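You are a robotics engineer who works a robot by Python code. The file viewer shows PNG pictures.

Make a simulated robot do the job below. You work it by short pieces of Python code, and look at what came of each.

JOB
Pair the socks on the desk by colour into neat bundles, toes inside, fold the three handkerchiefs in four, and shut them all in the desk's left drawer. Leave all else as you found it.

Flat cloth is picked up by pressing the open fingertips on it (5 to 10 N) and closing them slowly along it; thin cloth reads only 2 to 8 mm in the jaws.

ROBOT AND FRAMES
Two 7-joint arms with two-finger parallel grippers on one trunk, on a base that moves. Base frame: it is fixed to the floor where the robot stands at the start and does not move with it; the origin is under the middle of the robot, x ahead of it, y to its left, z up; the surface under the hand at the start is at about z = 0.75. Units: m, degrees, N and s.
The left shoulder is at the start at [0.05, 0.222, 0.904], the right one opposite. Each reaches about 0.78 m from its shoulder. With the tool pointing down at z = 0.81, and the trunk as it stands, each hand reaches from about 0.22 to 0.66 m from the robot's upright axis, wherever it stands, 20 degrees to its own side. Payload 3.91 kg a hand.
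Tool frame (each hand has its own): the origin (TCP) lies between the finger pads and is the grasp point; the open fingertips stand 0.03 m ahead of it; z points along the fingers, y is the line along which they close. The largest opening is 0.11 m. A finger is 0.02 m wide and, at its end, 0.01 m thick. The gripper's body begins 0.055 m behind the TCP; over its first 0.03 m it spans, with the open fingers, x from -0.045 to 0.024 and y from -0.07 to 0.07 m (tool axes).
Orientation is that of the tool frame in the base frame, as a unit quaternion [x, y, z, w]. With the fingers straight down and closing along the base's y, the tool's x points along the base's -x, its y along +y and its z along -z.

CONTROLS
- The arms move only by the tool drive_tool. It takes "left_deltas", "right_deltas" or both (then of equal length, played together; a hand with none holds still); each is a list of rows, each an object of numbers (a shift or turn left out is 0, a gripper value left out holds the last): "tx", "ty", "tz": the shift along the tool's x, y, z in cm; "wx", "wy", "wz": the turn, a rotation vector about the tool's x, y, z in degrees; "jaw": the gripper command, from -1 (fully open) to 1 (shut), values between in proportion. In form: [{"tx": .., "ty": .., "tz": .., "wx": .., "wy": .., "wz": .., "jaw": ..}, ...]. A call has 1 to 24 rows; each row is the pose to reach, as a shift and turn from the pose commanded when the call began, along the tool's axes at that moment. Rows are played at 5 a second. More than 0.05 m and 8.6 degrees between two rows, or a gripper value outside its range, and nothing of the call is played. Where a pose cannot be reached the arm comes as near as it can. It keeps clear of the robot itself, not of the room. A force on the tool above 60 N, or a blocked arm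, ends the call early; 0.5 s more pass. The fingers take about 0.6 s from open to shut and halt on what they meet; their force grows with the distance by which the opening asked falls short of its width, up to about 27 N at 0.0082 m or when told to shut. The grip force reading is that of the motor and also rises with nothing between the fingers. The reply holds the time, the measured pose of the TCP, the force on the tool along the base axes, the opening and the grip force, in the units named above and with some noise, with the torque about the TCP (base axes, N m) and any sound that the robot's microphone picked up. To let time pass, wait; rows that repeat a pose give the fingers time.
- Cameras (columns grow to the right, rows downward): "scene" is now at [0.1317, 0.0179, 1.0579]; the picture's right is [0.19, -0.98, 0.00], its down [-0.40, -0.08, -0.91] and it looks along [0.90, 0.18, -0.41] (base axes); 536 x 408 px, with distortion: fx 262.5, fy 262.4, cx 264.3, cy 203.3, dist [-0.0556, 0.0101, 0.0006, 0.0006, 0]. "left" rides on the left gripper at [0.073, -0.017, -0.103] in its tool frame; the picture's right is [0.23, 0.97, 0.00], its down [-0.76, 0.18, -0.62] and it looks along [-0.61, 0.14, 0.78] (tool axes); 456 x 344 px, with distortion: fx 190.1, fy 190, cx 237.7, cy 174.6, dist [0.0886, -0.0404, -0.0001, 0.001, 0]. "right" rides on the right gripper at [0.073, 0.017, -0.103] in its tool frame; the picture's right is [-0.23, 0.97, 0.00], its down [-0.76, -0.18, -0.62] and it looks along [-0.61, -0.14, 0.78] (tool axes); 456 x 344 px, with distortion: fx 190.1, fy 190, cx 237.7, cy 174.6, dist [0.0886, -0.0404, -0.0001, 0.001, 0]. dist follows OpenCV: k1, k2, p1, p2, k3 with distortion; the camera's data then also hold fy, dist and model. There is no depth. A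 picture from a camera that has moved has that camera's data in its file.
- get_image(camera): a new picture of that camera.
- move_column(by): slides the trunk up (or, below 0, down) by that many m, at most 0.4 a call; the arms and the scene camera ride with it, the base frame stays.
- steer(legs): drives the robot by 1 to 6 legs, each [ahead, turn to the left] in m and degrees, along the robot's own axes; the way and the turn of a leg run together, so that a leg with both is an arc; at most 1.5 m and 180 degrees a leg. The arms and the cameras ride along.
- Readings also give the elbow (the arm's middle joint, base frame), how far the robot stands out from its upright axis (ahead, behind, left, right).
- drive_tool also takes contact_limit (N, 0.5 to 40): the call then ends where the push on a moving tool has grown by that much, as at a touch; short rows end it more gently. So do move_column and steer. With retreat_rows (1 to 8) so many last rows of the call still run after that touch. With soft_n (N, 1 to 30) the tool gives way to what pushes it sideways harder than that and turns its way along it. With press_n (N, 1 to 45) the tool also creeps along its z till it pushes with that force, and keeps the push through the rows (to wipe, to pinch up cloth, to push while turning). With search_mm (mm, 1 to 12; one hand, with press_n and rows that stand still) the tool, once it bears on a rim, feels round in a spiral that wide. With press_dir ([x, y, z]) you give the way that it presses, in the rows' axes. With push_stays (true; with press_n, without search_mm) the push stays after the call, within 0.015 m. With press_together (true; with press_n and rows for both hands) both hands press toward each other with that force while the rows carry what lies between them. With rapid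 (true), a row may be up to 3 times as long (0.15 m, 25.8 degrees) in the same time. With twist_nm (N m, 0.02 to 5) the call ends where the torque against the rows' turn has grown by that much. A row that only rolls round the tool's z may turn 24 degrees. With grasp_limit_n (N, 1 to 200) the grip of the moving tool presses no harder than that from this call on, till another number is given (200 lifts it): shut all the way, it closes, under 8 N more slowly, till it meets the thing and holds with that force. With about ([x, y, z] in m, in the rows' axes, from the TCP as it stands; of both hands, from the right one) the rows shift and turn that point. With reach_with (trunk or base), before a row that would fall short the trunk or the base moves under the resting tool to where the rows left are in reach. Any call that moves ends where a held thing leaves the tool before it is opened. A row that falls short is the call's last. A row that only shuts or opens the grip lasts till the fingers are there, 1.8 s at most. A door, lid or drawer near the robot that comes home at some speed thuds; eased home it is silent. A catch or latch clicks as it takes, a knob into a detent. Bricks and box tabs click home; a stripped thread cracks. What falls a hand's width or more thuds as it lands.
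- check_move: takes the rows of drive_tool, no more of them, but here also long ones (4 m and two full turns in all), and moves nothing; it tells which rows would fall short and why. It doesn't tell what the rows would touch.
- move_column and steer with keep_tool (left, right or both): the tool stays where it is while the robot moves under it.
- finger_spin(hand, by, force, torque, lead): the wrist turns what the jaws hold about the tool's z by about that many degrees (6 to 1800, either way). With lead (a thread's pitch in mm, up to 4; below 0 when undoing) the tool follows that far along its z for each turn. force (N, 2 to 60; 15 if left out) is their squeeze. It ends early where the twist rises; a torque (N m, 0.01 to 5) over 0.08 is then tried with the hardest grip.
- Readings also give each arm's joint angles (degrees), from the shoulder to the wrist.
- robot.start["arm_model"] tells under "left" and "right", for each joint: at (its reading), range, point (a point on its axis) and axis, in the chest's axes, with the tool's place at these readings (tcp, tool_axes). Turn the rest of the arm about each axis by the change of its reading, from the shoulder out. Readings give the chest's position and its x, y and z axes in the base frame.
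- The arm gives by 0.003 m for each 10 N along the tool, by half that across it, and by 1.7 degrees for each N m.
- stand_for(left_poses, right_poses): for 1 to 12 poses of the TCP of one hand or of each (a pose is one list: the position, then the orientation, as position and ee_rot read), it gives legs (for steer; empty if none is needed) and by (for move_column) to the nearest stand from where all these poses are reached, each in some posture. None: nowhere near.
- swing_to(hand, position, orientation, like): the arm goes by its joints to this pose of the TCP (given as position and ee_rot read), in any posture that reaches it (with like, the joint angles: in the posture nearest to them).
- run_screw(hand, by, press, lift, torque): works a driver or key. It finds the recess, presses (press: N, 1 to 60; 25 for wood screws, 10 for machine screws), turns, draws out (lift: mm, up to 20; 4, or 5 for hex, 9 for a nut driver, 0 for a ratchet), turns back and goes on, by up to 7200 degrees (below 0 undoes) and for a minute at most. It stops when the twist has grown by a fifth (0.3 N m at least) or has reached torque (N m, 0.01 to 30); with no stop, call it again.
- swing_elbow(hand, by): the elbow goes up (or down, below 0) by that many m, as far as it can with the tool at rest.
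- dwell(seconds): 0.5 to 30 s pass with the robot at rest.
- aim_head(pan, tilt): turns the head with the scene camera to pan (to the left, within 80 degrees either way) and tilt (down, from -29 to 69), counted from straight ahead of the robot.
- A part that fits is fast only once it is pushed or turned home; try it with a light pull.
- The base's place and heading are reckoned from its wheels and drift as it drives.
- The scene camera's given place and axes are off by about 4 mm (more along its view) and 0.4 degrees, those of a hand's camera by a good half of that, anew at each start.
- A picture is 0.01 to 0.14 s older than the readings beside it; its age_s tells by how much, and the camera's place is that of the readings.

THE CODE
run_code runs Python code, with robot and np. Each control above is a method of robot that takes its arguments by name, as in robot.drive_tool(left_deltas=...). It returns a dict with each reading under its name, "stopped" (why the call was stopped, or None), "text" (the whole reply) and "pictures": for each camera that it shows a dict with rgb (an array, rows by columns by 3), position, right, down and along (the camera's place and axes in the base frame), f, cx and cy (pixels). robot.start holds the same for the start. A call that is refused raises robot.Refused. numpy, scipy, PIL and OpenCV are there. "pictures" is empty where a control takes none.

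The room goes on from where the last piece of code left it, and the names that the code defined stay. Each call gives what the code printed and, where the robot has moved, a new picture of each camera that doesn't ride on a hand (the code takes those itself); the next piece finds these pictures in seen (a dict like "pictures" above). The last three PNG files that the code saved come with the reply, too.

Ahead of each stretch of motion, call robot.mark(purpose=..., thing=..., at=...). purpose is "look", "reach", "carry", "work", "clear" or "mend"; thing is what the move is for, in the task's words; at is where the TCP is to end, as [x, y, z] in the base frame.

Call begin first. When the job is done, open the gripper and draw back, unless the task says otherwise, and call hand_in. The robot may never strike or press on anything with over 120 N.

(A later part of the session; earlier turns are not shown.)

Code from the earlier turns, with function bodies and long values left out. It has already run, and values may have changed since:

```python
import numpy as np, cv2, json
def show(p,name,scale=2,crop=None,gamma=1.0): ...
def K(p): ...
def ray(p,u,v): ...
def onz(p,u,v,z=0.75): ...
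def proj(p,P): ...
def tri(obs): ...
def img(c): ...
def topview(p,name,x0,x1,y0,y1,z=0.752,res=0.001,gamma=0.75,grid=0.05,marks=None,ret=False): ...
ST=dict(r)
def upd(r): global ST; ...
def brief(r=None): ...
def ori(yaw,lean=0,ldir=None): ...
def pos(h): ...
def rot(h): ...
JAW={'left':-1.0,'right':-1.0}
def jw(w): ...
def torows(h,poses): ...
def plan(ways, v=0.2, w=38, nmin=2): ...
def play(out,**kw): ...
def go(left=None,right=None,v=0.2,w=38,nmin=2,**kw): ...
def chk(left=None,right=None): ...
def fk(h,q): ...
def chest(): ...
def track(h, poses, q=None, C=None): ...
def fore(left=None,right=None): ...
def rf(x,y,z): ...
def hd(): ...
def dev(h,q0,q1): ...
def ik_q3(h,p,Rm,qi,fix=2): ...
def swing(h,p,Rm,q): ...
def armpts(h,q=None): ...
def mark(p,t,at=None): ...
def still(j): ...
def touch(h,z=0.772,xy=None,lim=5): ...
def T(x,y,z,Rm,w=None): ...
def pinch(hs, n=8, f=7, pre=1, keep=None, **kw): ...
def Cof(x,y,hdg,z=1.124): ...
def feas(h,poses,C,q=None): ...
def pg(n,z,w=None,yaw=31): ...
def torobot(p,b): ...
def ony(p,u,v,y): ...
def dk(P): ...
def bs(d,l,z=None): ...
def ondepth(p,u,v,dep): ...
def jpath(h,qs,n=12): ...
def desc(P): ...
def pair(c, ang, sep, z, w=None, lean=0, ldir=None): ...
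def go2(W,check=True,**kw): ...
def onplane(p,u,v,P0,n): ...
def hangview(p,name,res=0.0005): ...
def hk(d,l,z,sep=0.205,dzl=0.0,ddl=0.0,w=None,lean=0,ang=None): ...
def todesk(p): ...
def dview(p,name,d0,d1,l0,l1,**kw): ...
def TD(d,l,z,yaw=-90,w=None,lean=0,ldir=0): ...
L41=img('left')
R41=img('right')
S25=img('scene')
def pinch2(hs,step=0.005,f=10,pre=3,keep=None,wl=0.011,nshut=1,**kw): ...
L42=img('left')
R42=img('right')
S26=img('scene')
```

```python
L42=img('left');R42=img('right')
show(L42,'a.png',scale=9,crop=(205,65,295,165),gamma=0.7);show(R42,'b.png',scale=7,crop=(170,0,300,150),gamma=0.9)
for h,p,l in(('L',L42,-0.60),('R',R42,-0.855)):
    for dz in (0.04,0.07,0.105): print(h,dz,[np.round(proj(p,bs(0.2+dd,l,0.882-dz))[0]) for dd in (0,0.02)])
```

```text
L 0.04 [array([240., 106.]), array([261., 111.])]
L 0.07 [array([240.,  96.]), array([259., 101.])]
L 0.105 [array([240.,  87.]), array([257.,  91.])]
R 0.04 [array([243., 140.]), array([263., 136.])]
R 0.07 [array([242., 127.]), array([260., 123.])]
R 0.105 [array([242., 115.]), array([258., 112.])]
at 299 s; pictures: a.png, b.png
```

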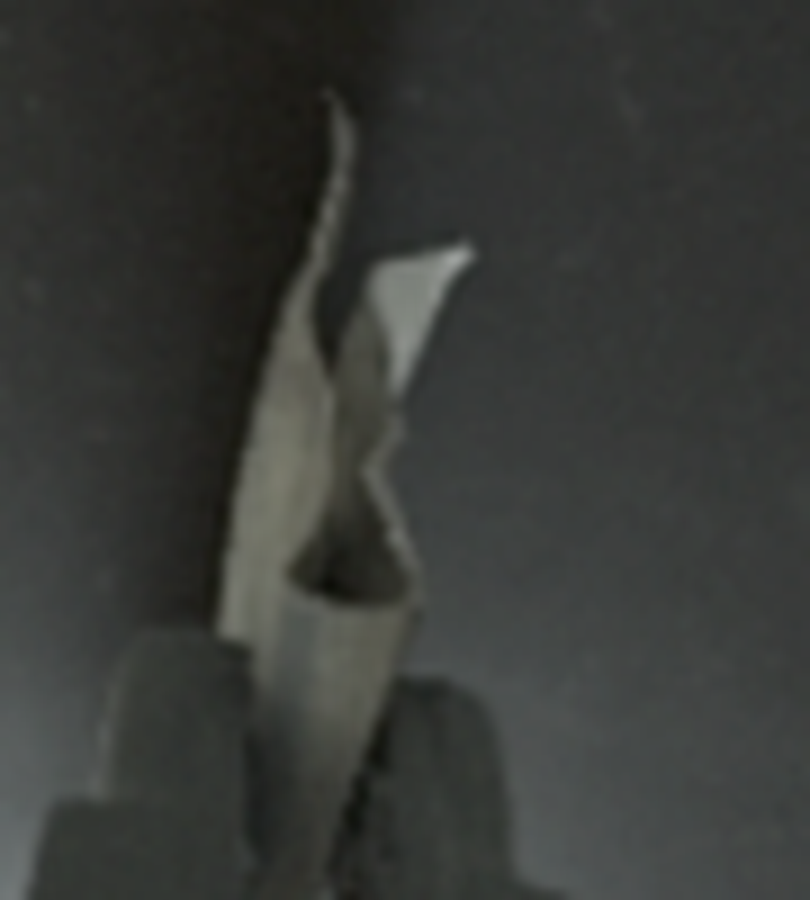

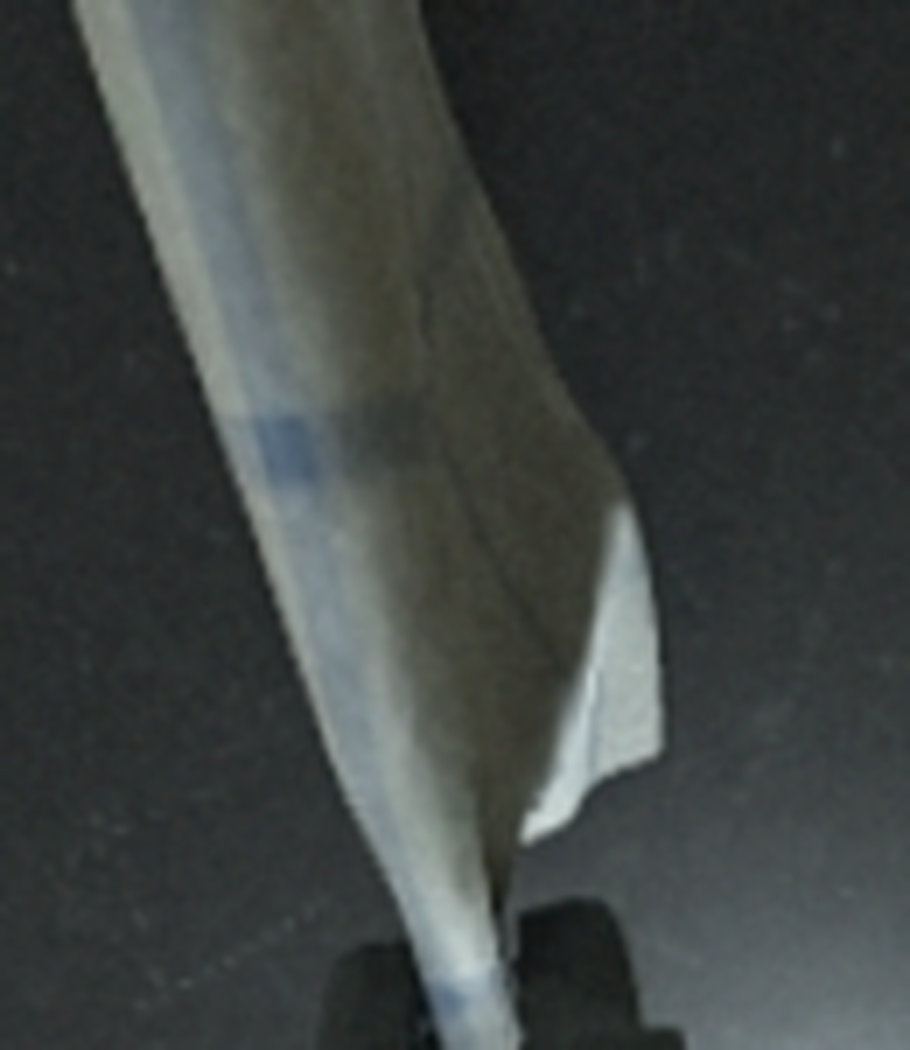

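```python
def both(d,z,w=None,lc=-0.728,sep=0.22,lean=0,ldir=0): return TD(d,lc+sep/2,z,w=w,lean=lean,ldir=ldir),TD(d,lc-sep/2,z,w=w,lean=lean,ldir=ldir)
mark('carry','white handkerchief',both(0.135,0.757)[0][0])
go2([both(0.255,0.875),both(0.25,0.852),both(0.21,0.82),both(0.17,0.785),both(0.135,0.758)],v=0.08)
mark('clear','white handkerchief',both(0.09,0.83)[0][0])
go2([both(0.128,0.758,0.026),both(0.088,0.761,0.026),both(0.085,0.80,0.03)],v=0.06,check=False)
go([TD(0.10,-0.53,0.86,yaw=-60,w=0.036)],[TD(0.11,-0.97,0.86,yaw=-90,w=0.036)]);brief()
S27=img('scene');dview(S27,'a.png',0.06,0.30,-0.9,-0.54);show(S27,'b.png',scale=8,crop=(185,165,340,255),gamma=1.0)
L43=img('left');dview(L43,'c.png',0.06,0.30,-0.9,-0.54)
```

```text
check: every row is in reach
t 306.4 stop None base [0.3324, -0.3511, 10.4] chest z 1.1217
  left [0.6265, -0.0848, 0.8904] yaw -50 z [-0. -0. -1.] F [-0.5, -1.4, -0.5] w 0.0355 g 0.1 el [0.464, 0.153, 1.11] q [ 87  59 -96 129  84 -84   9]
  right [0.7115, -0.5165, 0.8894] yaw -80 z [ 0.  0. -1.] F [-1.0, 3.2, 2.0] w 0.0355 g 0.0 el [0.615, -0.784, 1.129] q [  95   64 -105  128  -95   80  -26]
   ["left joints allow a turn about the tool's z of: [180.0, -160.0]", "right joints allow a turn about the tool's z of: [190.0, -140.0]"]
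at 306 s; pictures: scene, a.png, b.png, c.png
```

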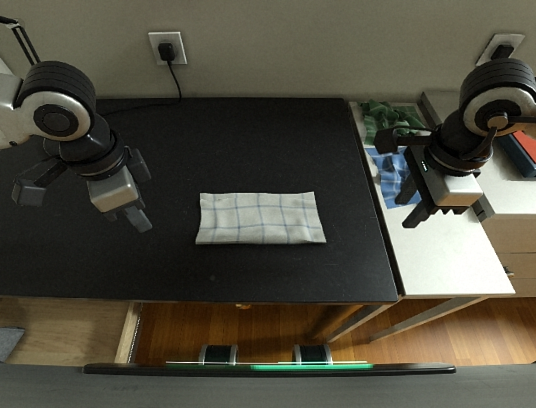

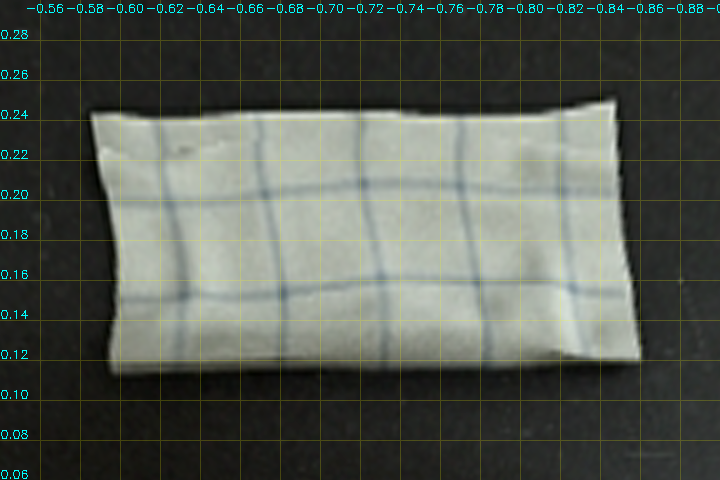

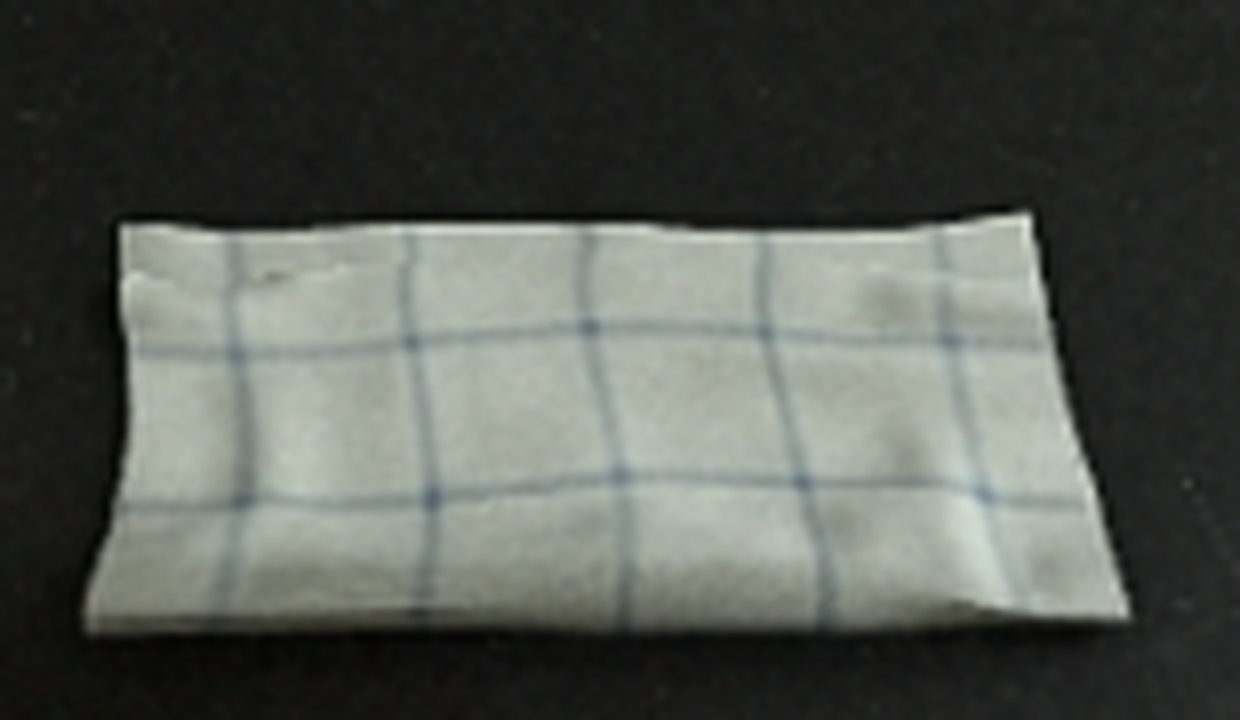

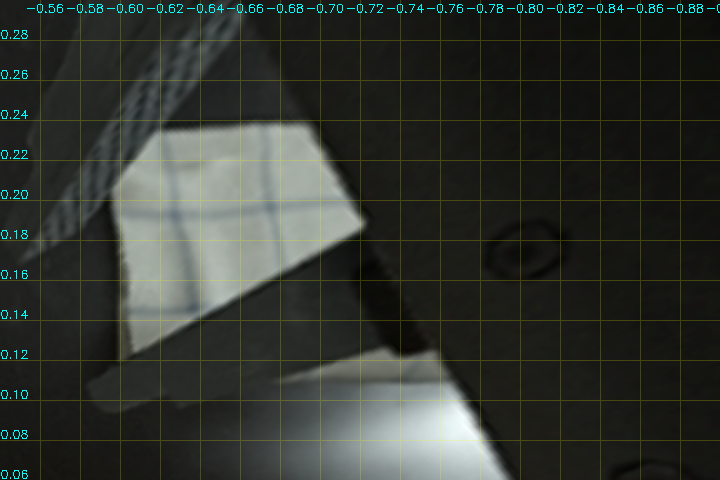

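```python
p=img('scene'); show(p,'s.png',2)
dview(p,'d.png',-0.05,0.45,-1.25,-0.3)
brief()
```

```text
t 306.4 stop None base [0.3324, -0.3511, 10.4] chest z 1.1217
  left [0.6265, -0.0848, 0.8904] yaw -50 z [-0. -0. -1.] F [-0.5, -1.4, -0.5] w 0.0355 g 0.1 el [0.464, 0.153, 1.11] q [ 87  59 -96 129  84 -84   9]
  right [0.7115, -0.5165, 0.8894] yaw -80 z [ 0.  0. -1.] F [-1.0, 3.2, 2.0] w 0.0355 g 0.0 el [0.615, -0.784, 1.129] q [  95   64 -105  128  -95   80  -26]
   ["left joints allow a turn about the tool's z of: [180.0, -160.0]", "right joints allow a turn about the tool's z of: [190.0, -140.0]"]
at 306 s; pictures: s.png, d.png
```

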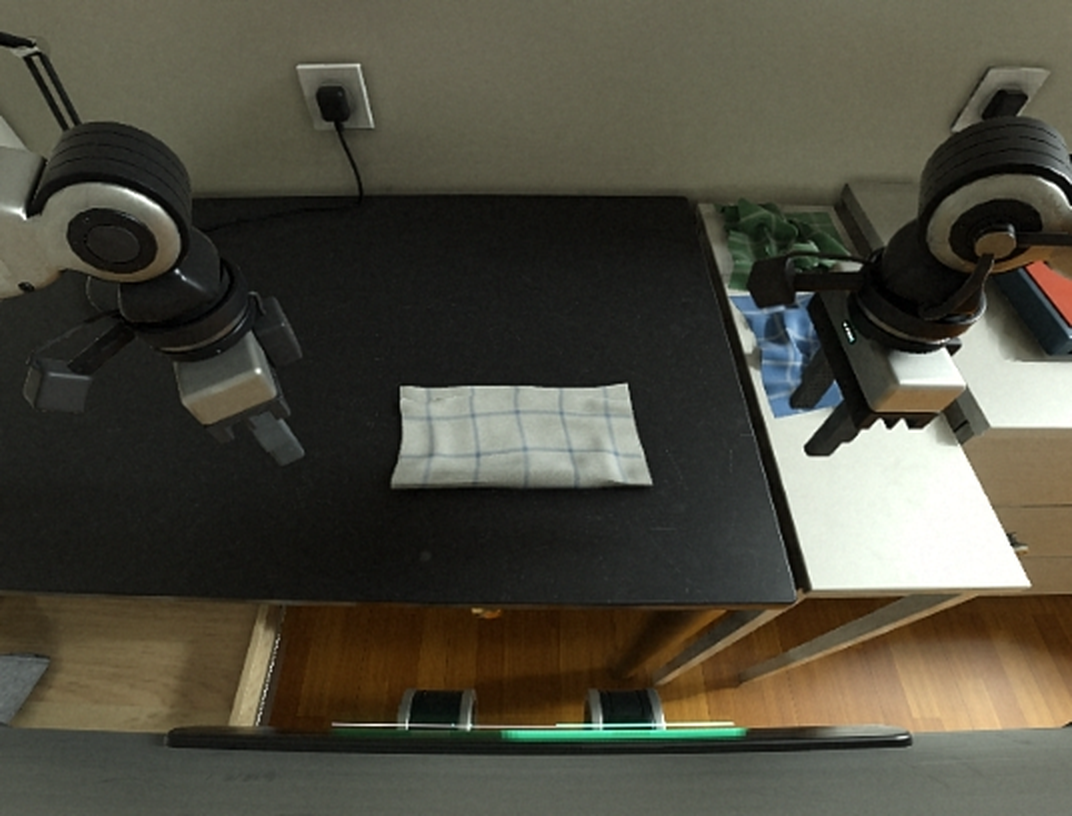

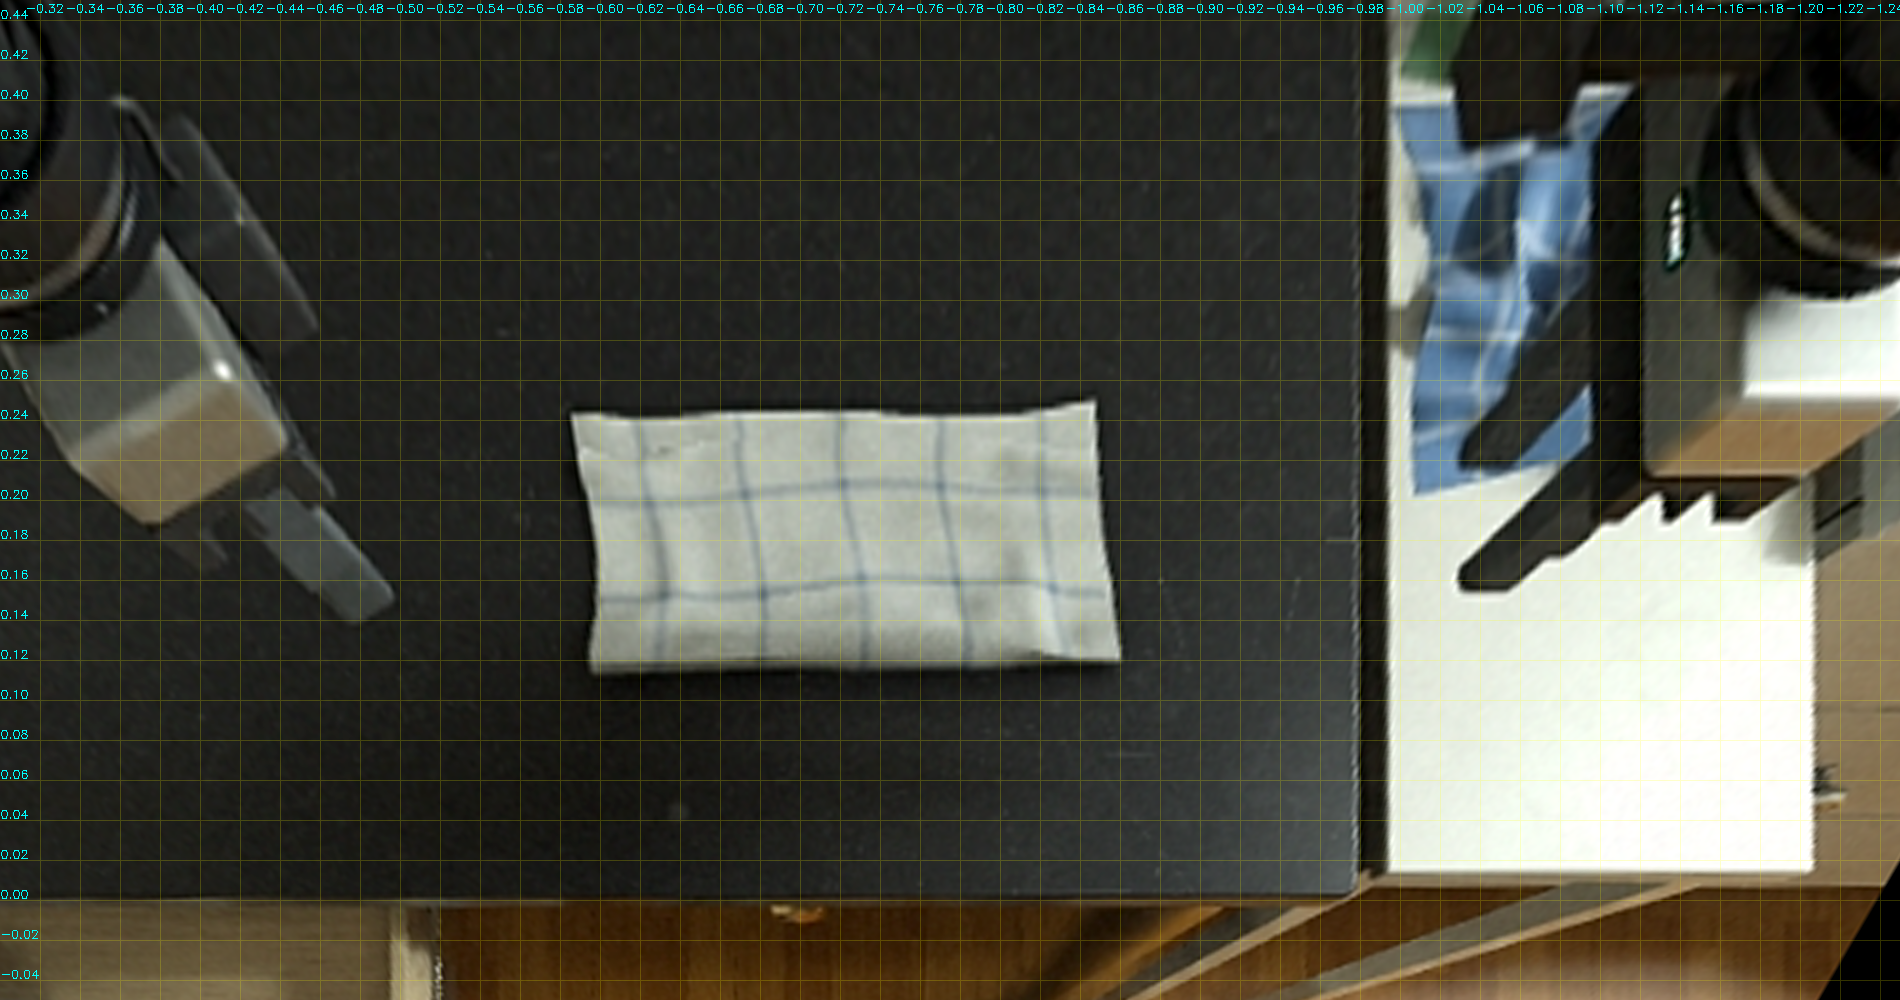

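```python
W=[TD(0.173,-0.729,0.80,0),TD(0.173,-0.729,0.756,0),TD(0.173,-0.729,0.89,0),TD(0.05,-0.52,0.89,0)]
for name,tail in {
 'lat':[TD(-0.08,-0.46,0.82,0),TD(-0.08,-0.40,0.765,0),TD(-0.08,-0.33,0.70,0),TD(-0.08,-0.275,0.66,0)],
 'lat near':[TD(-0.22,-0.46,0.82,0),TD(-0.22,-0.40,0.765,0),TD(-0.22,-0.33,0.70,0),TD(-0.22,-0.275,0.66,0)],
}.items():
    print(name); chk(W+tail); fore(W+tail)
for hdg in (30,40,50):
    C=Cof(0.3324,-0.3511,hdg,1.12);print('hdg',hdg)
    for d in (-0.08,-0.22):
        feas('left',[TD(d,-0.46,0.82,0),TD(d,-0.40,0.765,0),TD(d,-0.275,0.66,0)],C,q=ST['left_joint angles'])
```

```text
lat
check: left hand would fall short: row 17, 18, 19, 20, 21, 22, 23 (row 17: joint 4 at its end (1 is at the shoulder); short by 0.06 m and 0.0 degrees; another posture of the arm reaches the last pose; with reach_with the robot looks for a place from which the rows are in reach)
left [ 0.635 -0.1    0.89 ] [ 87  55 -95 127  84 -85  14] el [0.48 0.14 1.11] e 0.000
left [ 0.732 -0.267  0.837] [ 79  16 -95  95  79 -83  76] el [ 0.61 -0.01  1.07] e 0.000
left [ 0.698 -0.216  0.92 ] [ 86  28 -88 110  87 -91  81] el [0.59 0.05 1.11] e 0.000
left [ 0.445 -0.053  0.862] [  75  102 -105  144   62  -78   61] el [0.25 0.16 1.13] e 0.142
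left [0.405 0.136 0.69 ] [  64   99 -126  113   60  -34   28] el [0.26 0.17 1.13] e 0.000
lat near
check: left hand would fall short: row 15, 16, 17, 18, 19, 20, 21, 22, 23, 24 (row 15: joint 4 at its end (1 is at the shoulder); short by 0.021 m and 0.0 degrees; another posture of the arm reaches the last pose; with reach_with the robot looks for a place from which the rows are in reach)
left [ 0.635 -0.1    0.89 ] [ 87  55 -95 127  84 -85  14] el [0.48 0.14 1.11] e 0.000
left [ 0.732 -0.268  0.819] [ 77  15 -96  93  77 -82  79] el [ 0.61 -0.01  1.06] e 0.000
left [ 0.65  -0.141  0.92 ] [ 86  46 -88 125  87 -91  78] el [0.52 0.12 1.11] e 0.000
left [ 0.324 -0.074  0.87 ] [ -9 147 -90 144 -22 -26 109] el [0.35 0.06 1.36] e 0.293
left [0.267 0.112 0.69 ] [-20 102 -79 116 -34 -18 124] el [0.31 0.17 1.16] e 0.000
hdg 30
  left [ 0.437 -0.046  0.85 ] [ 69  68 -92 144  68 -85  59] el [0.24 0.16 1.07] e 0.017
  left [0.426 0.013 0.795] [  71   76 -104  136   62  -71   45] el [0.2  0.15 1.09] e 0.000
  left [0.405 0.136 0.69 ] [  64   76 -110  105   67  -49   19] el [0.19 0.15 1.07] e 0.000
  left [ 0.299 -0.07   0.85 ] [  64  126 -115  144   45  -71   33] el [0.01 0.01 1.18] e 0.254
  left [ 0.288 -0.011  0.795] [  65  107 -120  144   42  -61   35] el [0.06 0.08 1.14] e 0.068
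  left [0.267 0.112 0.69 ] [  61   96 -122  116   55  -37   17] el [0.1  0.12 1.12] e 0.000
hdg 40
  left [ 0.437 -0.046  0.85 ] [ 69  54 -89 138  70 -89  54] el [0.22 0.14 1.05] e 0.000
  left [0.426 0.013 0.795] [  72   61 -101  129   66  -75   41] el [0.18 0.14 1.07] e 0.000
  left [0.405 0.136 0.69 ] [  65   62 -105   99   70  -55   14] el [0.17 0.14 1.05] e 0.000
  left [ 0.299 -0.07   0.85 ] [  75   91 -112  144   54  -80   46] el [0.04 0.09 1.11] e 0.162
  left [ 0.288 -0.011  0.795] [  70   91 -115  144   50  -68   35] el [0.05 0.09 1.11] e 0.031
  left [0.267 0.112 0.69 ] [  62   84 -114  113   60  -45   12] el [0.07 0.1  1.09] e 0.000
hdg 50
  left [ 0.437 -0.046  0.85 ] [ 72  41 -90 130  72 -90  49] el [0.2  0.12 1.05] e 0.000
  left [0.426 0.013 0.795] [  74   48 -100  121   69  -77   36] el [0.17 0.12 1.06] e 0.000
  left [0.405 0.136 0.69 ] [  66   48 -103   90   72  -60    9] el [0.16 0.11 1.03] e 0.000
  left [ 0.299 -0.07   0.85 ] [  75   70 -104  144   62  -83   48] el [0.06 0.09 1.08] e 0.092
  left [ 0.288 -0.011  0.795] [  72   75 -110  142   57  -72   33] el [0.03 0.08 1.08] e 0.000
  left [0.267 0.112 0.69 ] [  64   71 -110  108   64  -52    7] el [0.05 0.08 1.06] e 0.000
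at 306 s; pictures: scene
```

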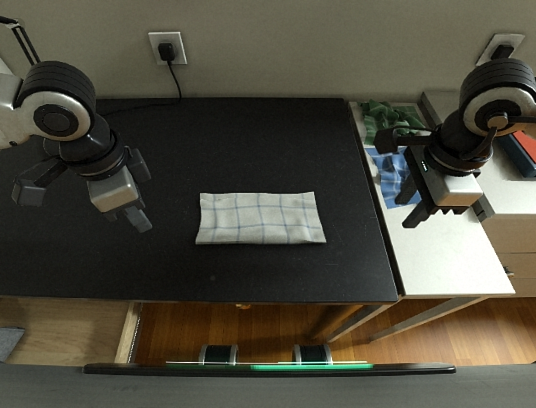

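```python
tgt=TD(0.172,-0.729,0.756,2,w=0.04)
mark('reach','white handkerchief, middle of the folded strip',tgt[0])
go([TD(0.165,-0.70,0.815,-3,w=0.04),TD(0.172,-0.729,0.775,2,w=0.04),tgt])
mark('work','pinch up the white handkerchief',tgt[0])
pinch2('left',nshut=2)
brief()
show(img('left'),'l.png',2); show(img('right'),'r.png',2); show(img('scene'),'s.png',3,crop=(150,130,400,300))
```

```text
t 311.8 stop None base [0.3324, -0.3511, 10.4] chest z 1.1214
  left [0.7319, -0.2676, 0.7816] yaw 12 z [ 0.01  0.   -1.  ] F [-2.7, 0.6, 9.7] w 0.0032 g 5.5 el [0.609, -0.015, 1.038] q [ 74  14 -99  90  74 -78  80]
  right [0.711, -0.5164, 0.8893] yaw -80 z [ 0.  0. -1.] F [-0.8, 2.9, 1.7] w 0.0355 g 0.0 el [0.615, -0.784, 1.129] q [  95   64 -105  128  -95   80  -26]
   ["left joints allow a turn about the tool's z of: [250.0, -130.0]"]
at 312 s; pictures: scene, l.png, r.png, s.png
```

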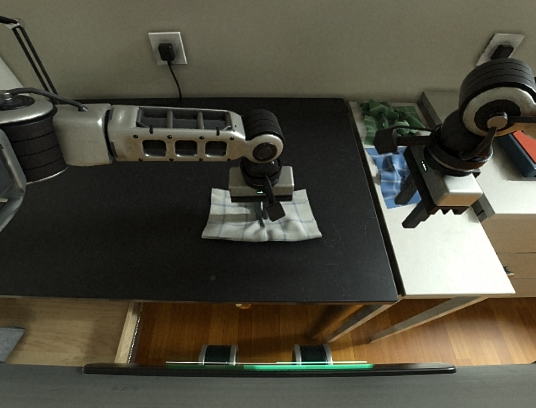

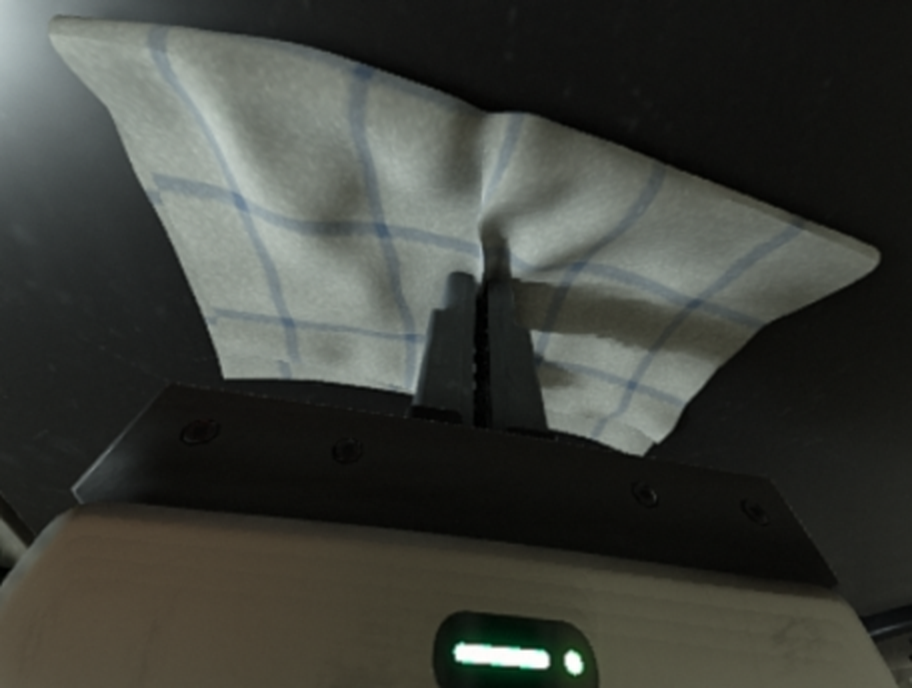

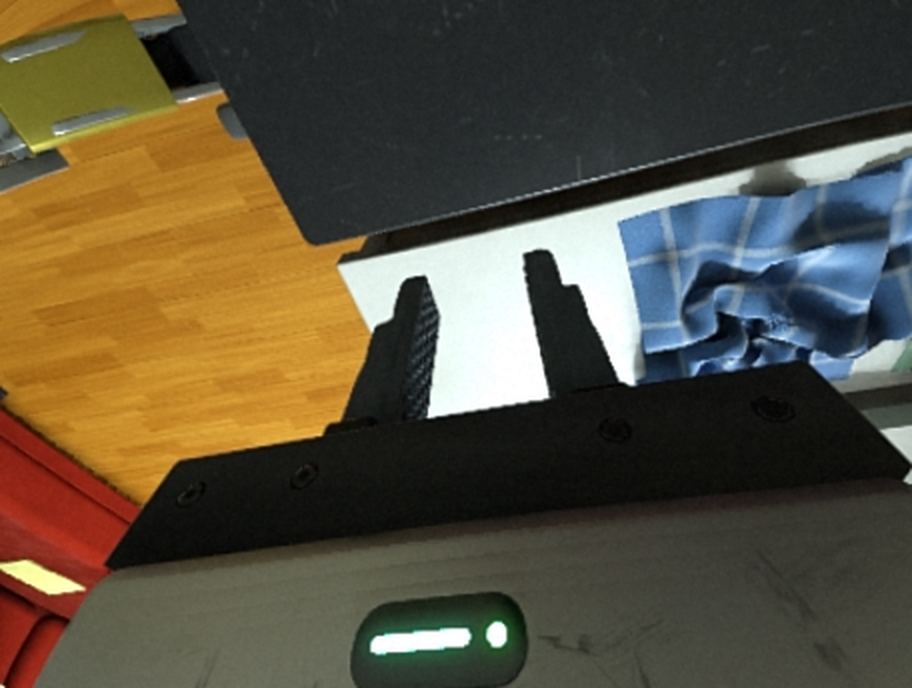

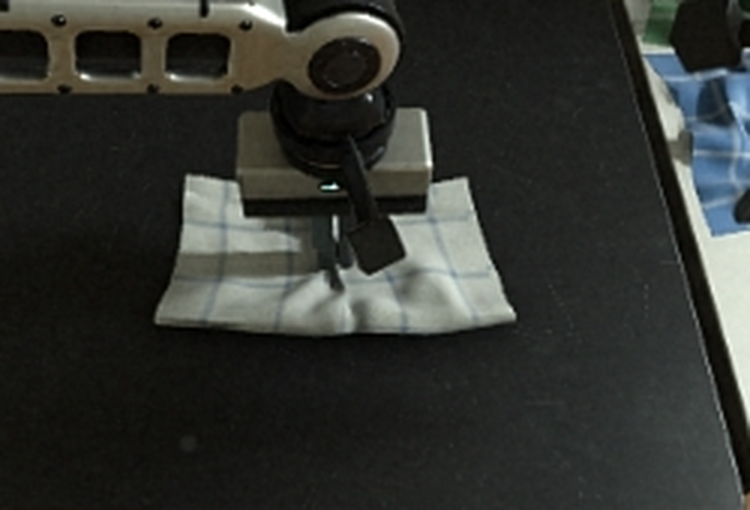

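```python
tgt=TD(0.172,-0.729,0.805,2)
mark('work','fold the white handkerchief in four',tgt[0])
go([tgt],v=0.1)
brief()
show(img('left'),'l.png',2); show(img('scene'),'s.png',4,crop=(170,130,370,280))
```

```text
t 313.1 stop None base [0.3324, -0.3511, 10.4] chest z 1.1214
  left [0.7312, -0.2681, 0.8311] yaw 12 z [-0.  0. -1.] F [-0.3, -1.4, -0.6] w 0.0029 g 5.3 el [0.612, -0.008, 1.06] q [ 78  16 -95  94  78 -83  81]
  right [0.7114, -0.5164, 0.8895] yaw -80 z [ 0.  0. -1.] F [-0.8, 2.9, 1.9] w 0.0355 g 0.1 el [0.615, -0.784, 1.129] q [  95   64 -105  128  -95   80  -26]
   ["left joints allow a turn about the tool's z of: [250.0, -90.0]"]
at 313 s; pictures: scene, l.png, s.png
```

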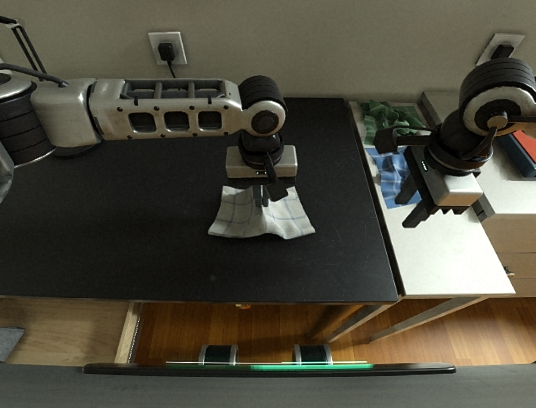

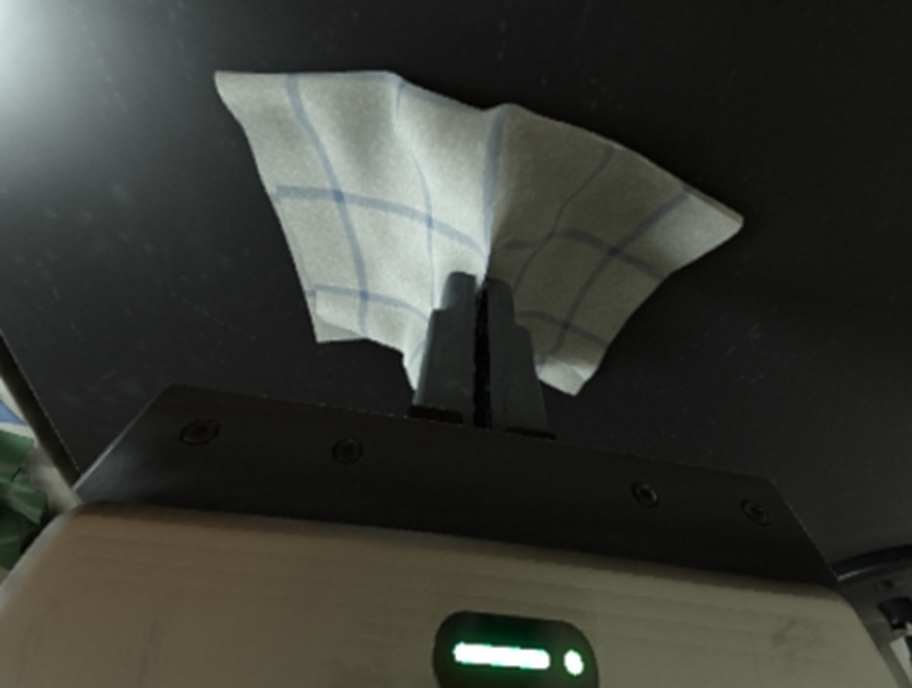

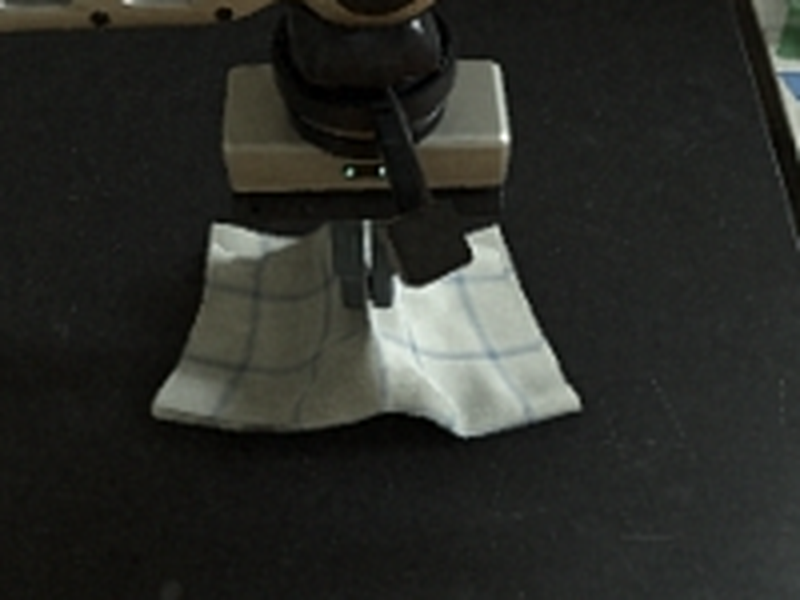

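```python
tgt=TD(0.172,-0.729,0.89,2)
mark('work','fold the white handkerchief in four',tgt[0])
go([tgt],v=0.1)
brief()
show(img('left'),'l.png',2); show(img('scene'),'s.png',4,crop=(170,80,370,260),gamma=0.7); show(img('right'),'r.png',2)
```

```text
t 314.7 stop None base [0.3324, -0.3511, 10.4] chest z 1.1216
  left [0.7312, -0.2689, 0.9198] yaw 12 z [-0.  0. -1.] F [-0.1, -0.5, -1.1] w 0.0029 g 5.2 el [0.617, -0.004, 1.105] q [ 86  16 -88  97  87 -91  82]
  right [0.7114, -0.5164, 0.8894] yaw -80 z [ 0.  0. -1.] F [-0.8, 2.9, 1.8] w 0.0355 g 0.0 el [0.615, -0.784, 1.129] q [  95   64 -105  128  -95   80  -26]
   ["left joints allow a turn about the tool's z of: [250.0, -90.0]"]
at 315 s; pictures: scene, l.png, s.png, r.png
```

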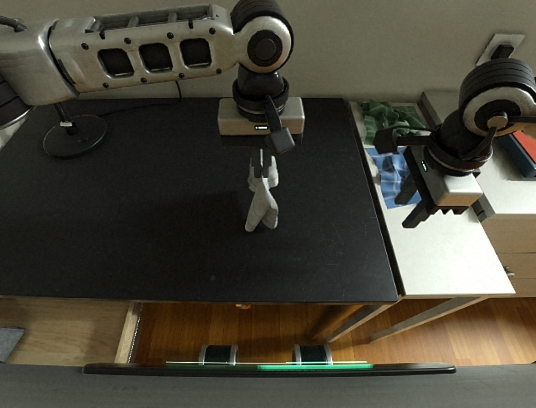

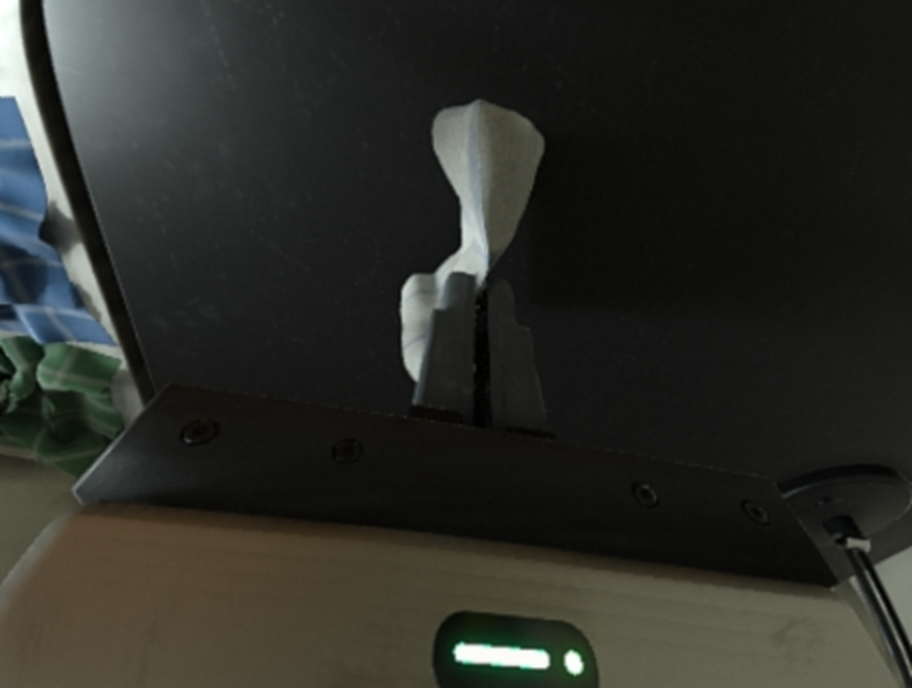

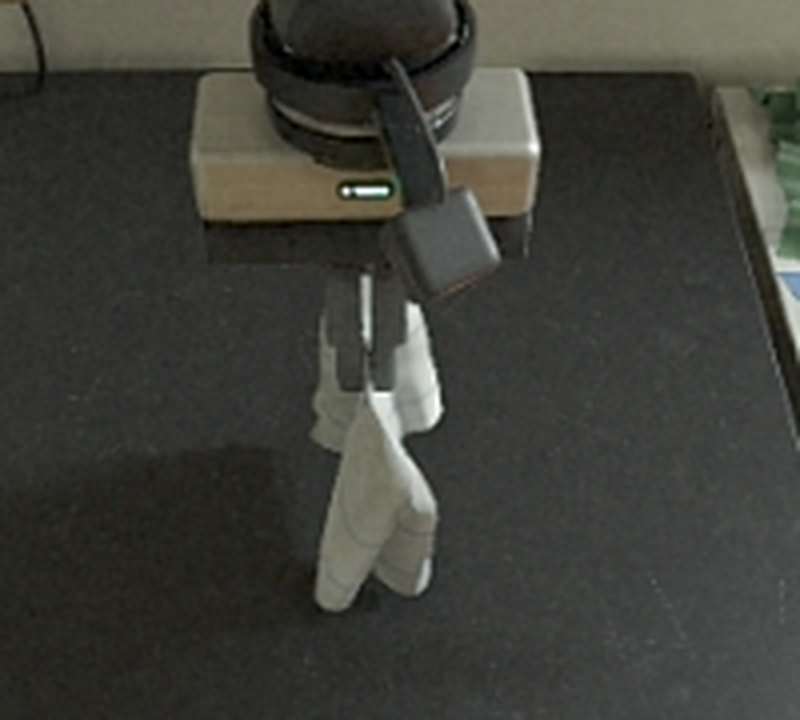

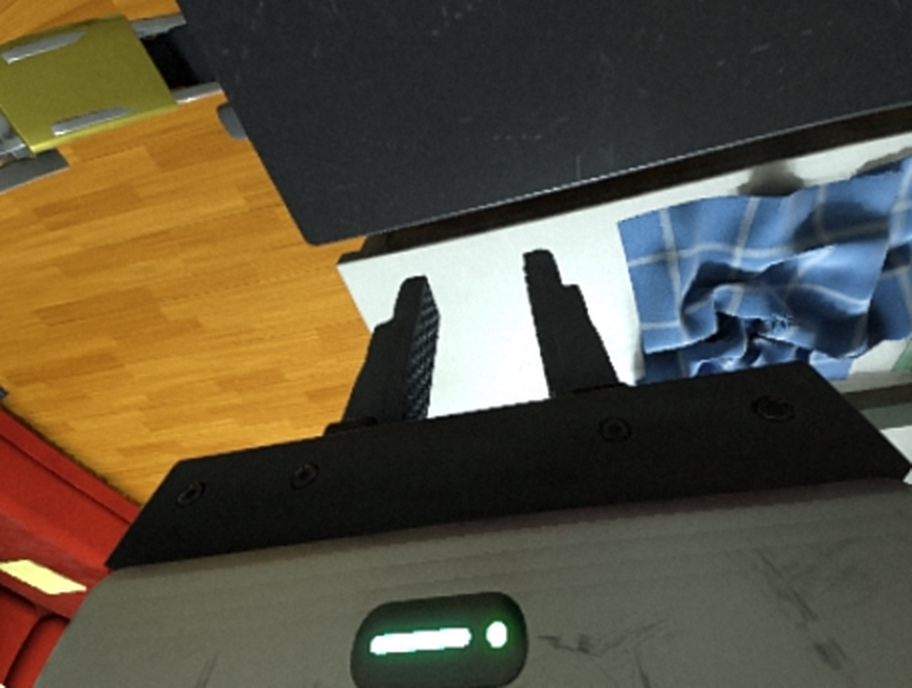

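```python
mark('carry','white handkerchief to the left drawer',TD(0.10,-0.495,0.89,35)[0])
upd(robot.steer(legs=[[0,35]]))
upd(robot.aim_head(pan=25,tilt=69))
brief()
p=img('scene');show(p,'s.png',2,gamma=0.8); show(img('left'),'l.png',2,gamma=0.8)
dview(p,'d.png',-0.36,0.1,-0.6,-0.05,z=0.652)
```

```text
t 318.6 stop None base [0.3322, -0.3497, 46.0] chest z 1.1216
  left [0.61, -0.0506, 0.9192] yaw 48 z [-0. -0. -1.] F [-0.2, -0.6, -0.7] w 0.0029 g 4.8 el [0.363, 0.097, 1.104] q [ 86  16 -88  97  87 -91  82]
  right [0.7391, -0.2628, 0.8893] yaw -44 z [ 0.  0. -1.] F [-1.9, 2.3, 2.1] w 0.0355 g 0.0 el [0.817, -0.536, 1.129] q [  95   64 -105  127  -95   80  -26]
at 319 s; pictures: scene, s.png, l.png, d.png
```

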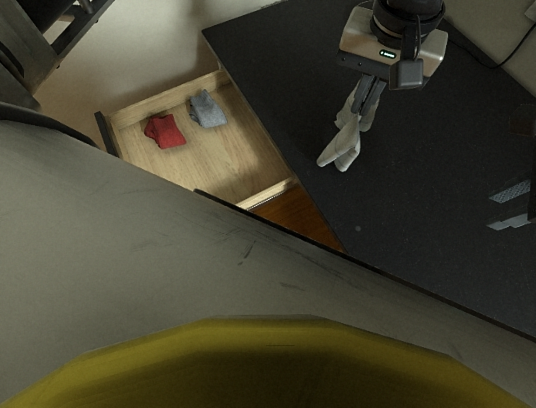

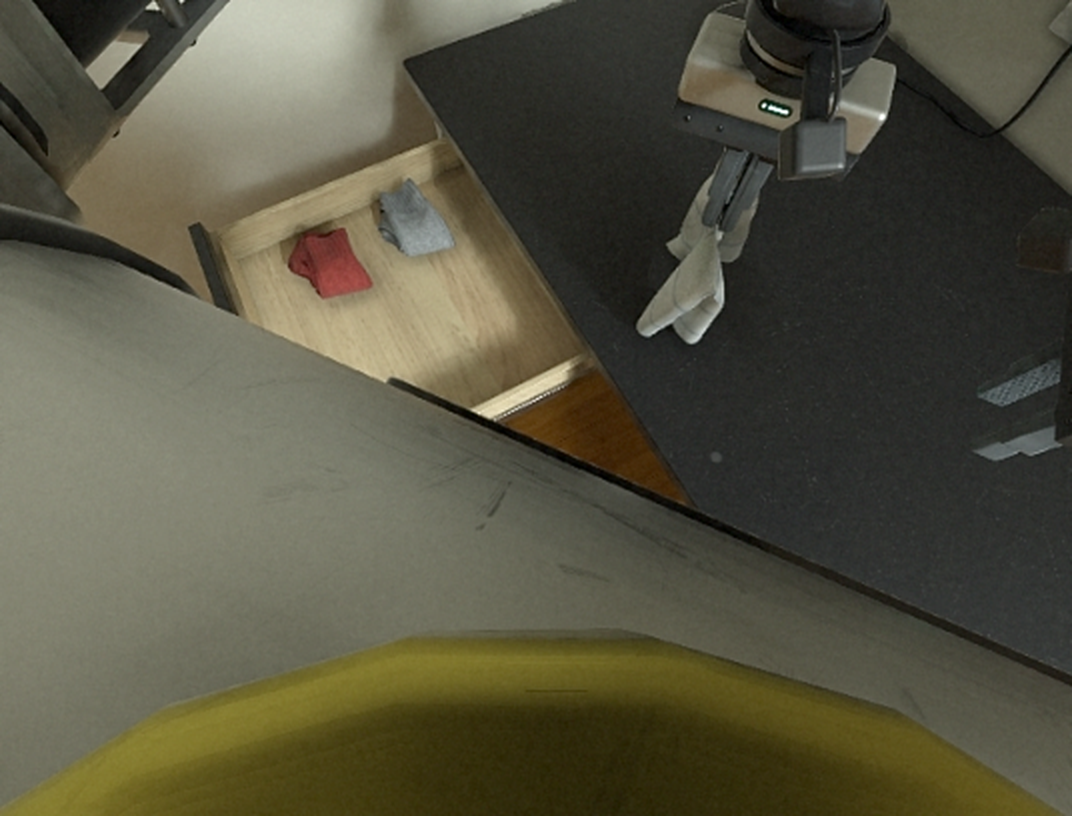

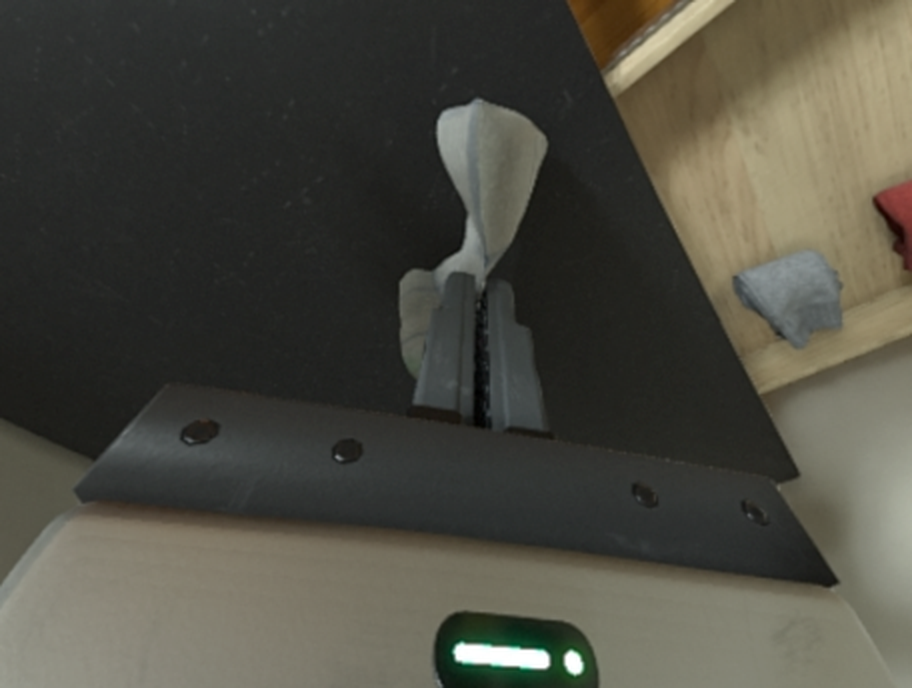

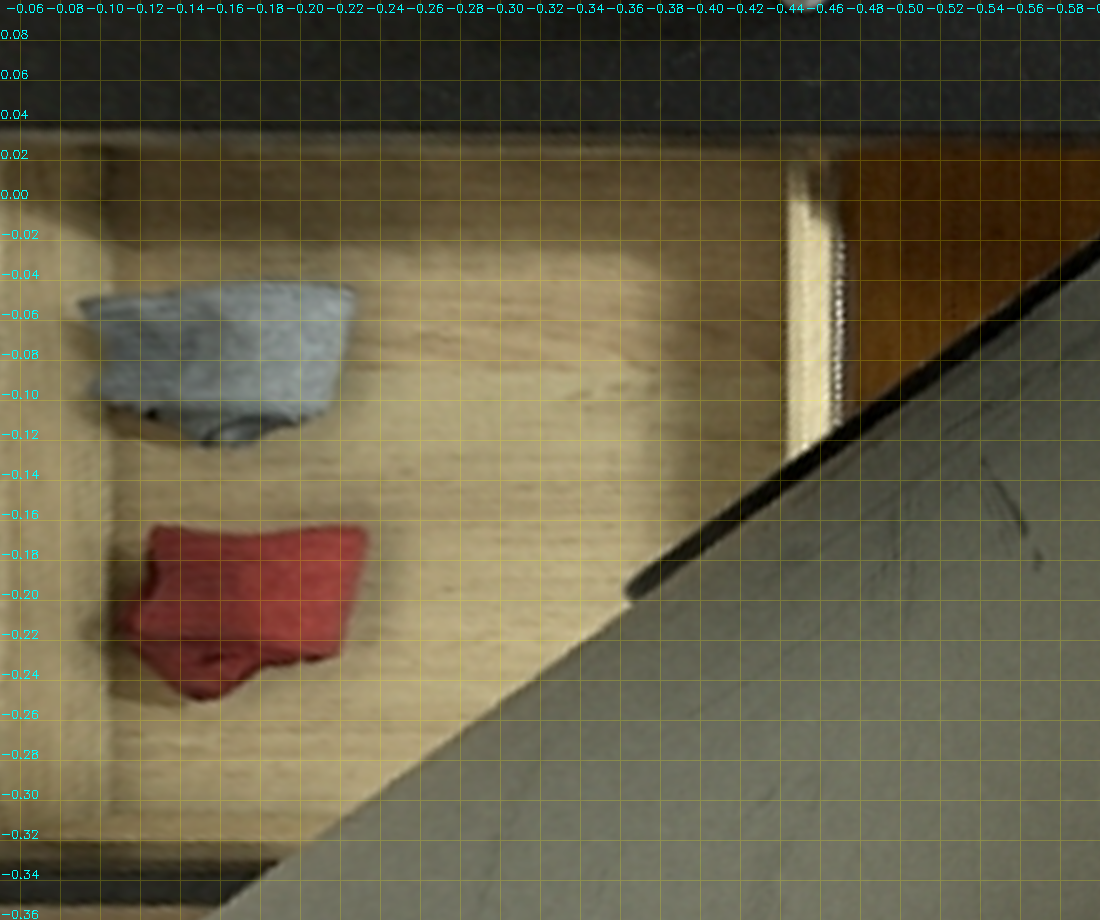

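```python
d0=-0.085
W=[TD(0.0,-0.495,0.888,16),TD(-0.075,-0.485,0.845,3),TD(d0,-0.46,0.80,0),TD(d0,-0.425,0.76,0),TD(d0,-0.385,0.722,0),TD(d0,-0.34,0.688,0),TD(d0,-0.298,0.662,0)]
c=chk(W); fore(W)
if 'short' not in c['text']:
    mark('carry','white handkerchief into the left drawer',W[-1][0])
    go(W,v=0.11)
    brief()
    p=img('scene'); show(p,'s.png',4,crop=(80,40,330,230),gamma=0.8); pl=img('left'); show(pl,'l.png',2,gamma=0.8)
    dview(pl,'d.png',-0.2,0.02,-0.48,-0.2,z=0.657)
```

```text
check: every row is in reach
left [ 0.597 -0.054  0.919] [ 86  18 -88 101  87 -91  81] el [0.35 0.1  1.1 ] e 0.000
left [ 0.504 -0.068  0.915] [ 86  31 -89 124  86 -91  70] el [0.29 0.13 1.1 ] e 0.000
left [ 0.432 -0.047  0.83 ] [  77   46 -100  133   69  -82   54] el [0.21 0.14 1.07] e 0.000
left [0.417 0.036 0.744] [  70   53 -106  117   63  -68   35] el [0.17 0.13 1.05] e 0.000
left [0.404 0.112 0.692] [  67   54 -107   99   68  -58   18] el [0.16 0.13 1.04] e 0.000
t 323.7 stop None base [0.3322, -0.3497, 46.0] chest z 1.1215
  left [0.4038, 0.1123, 0.6917] yaw 10 z [ 0. -0. -1.] F [-0.1, -2.5, 2.1] w 0.0029 g 5.1 el [0.162, 0.126, 1.039] q [  66   54 -106   99   68  -58   17]
  right [0.7391, -0.2627, 0.8893] yaw -44 z [ 0.  0. -1.] F [-1.6, 2.1, 2.1] w 0.0355 g 0.0 el [0.817, -0.536, 1.129] q [  95   64 -105  127  -95   80  -26]
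   ["left joints allow a turn about the tool's z of: [190.0, -160.0]"]
at 324 s; pictures: scene, s.png, l.png, d.png
```

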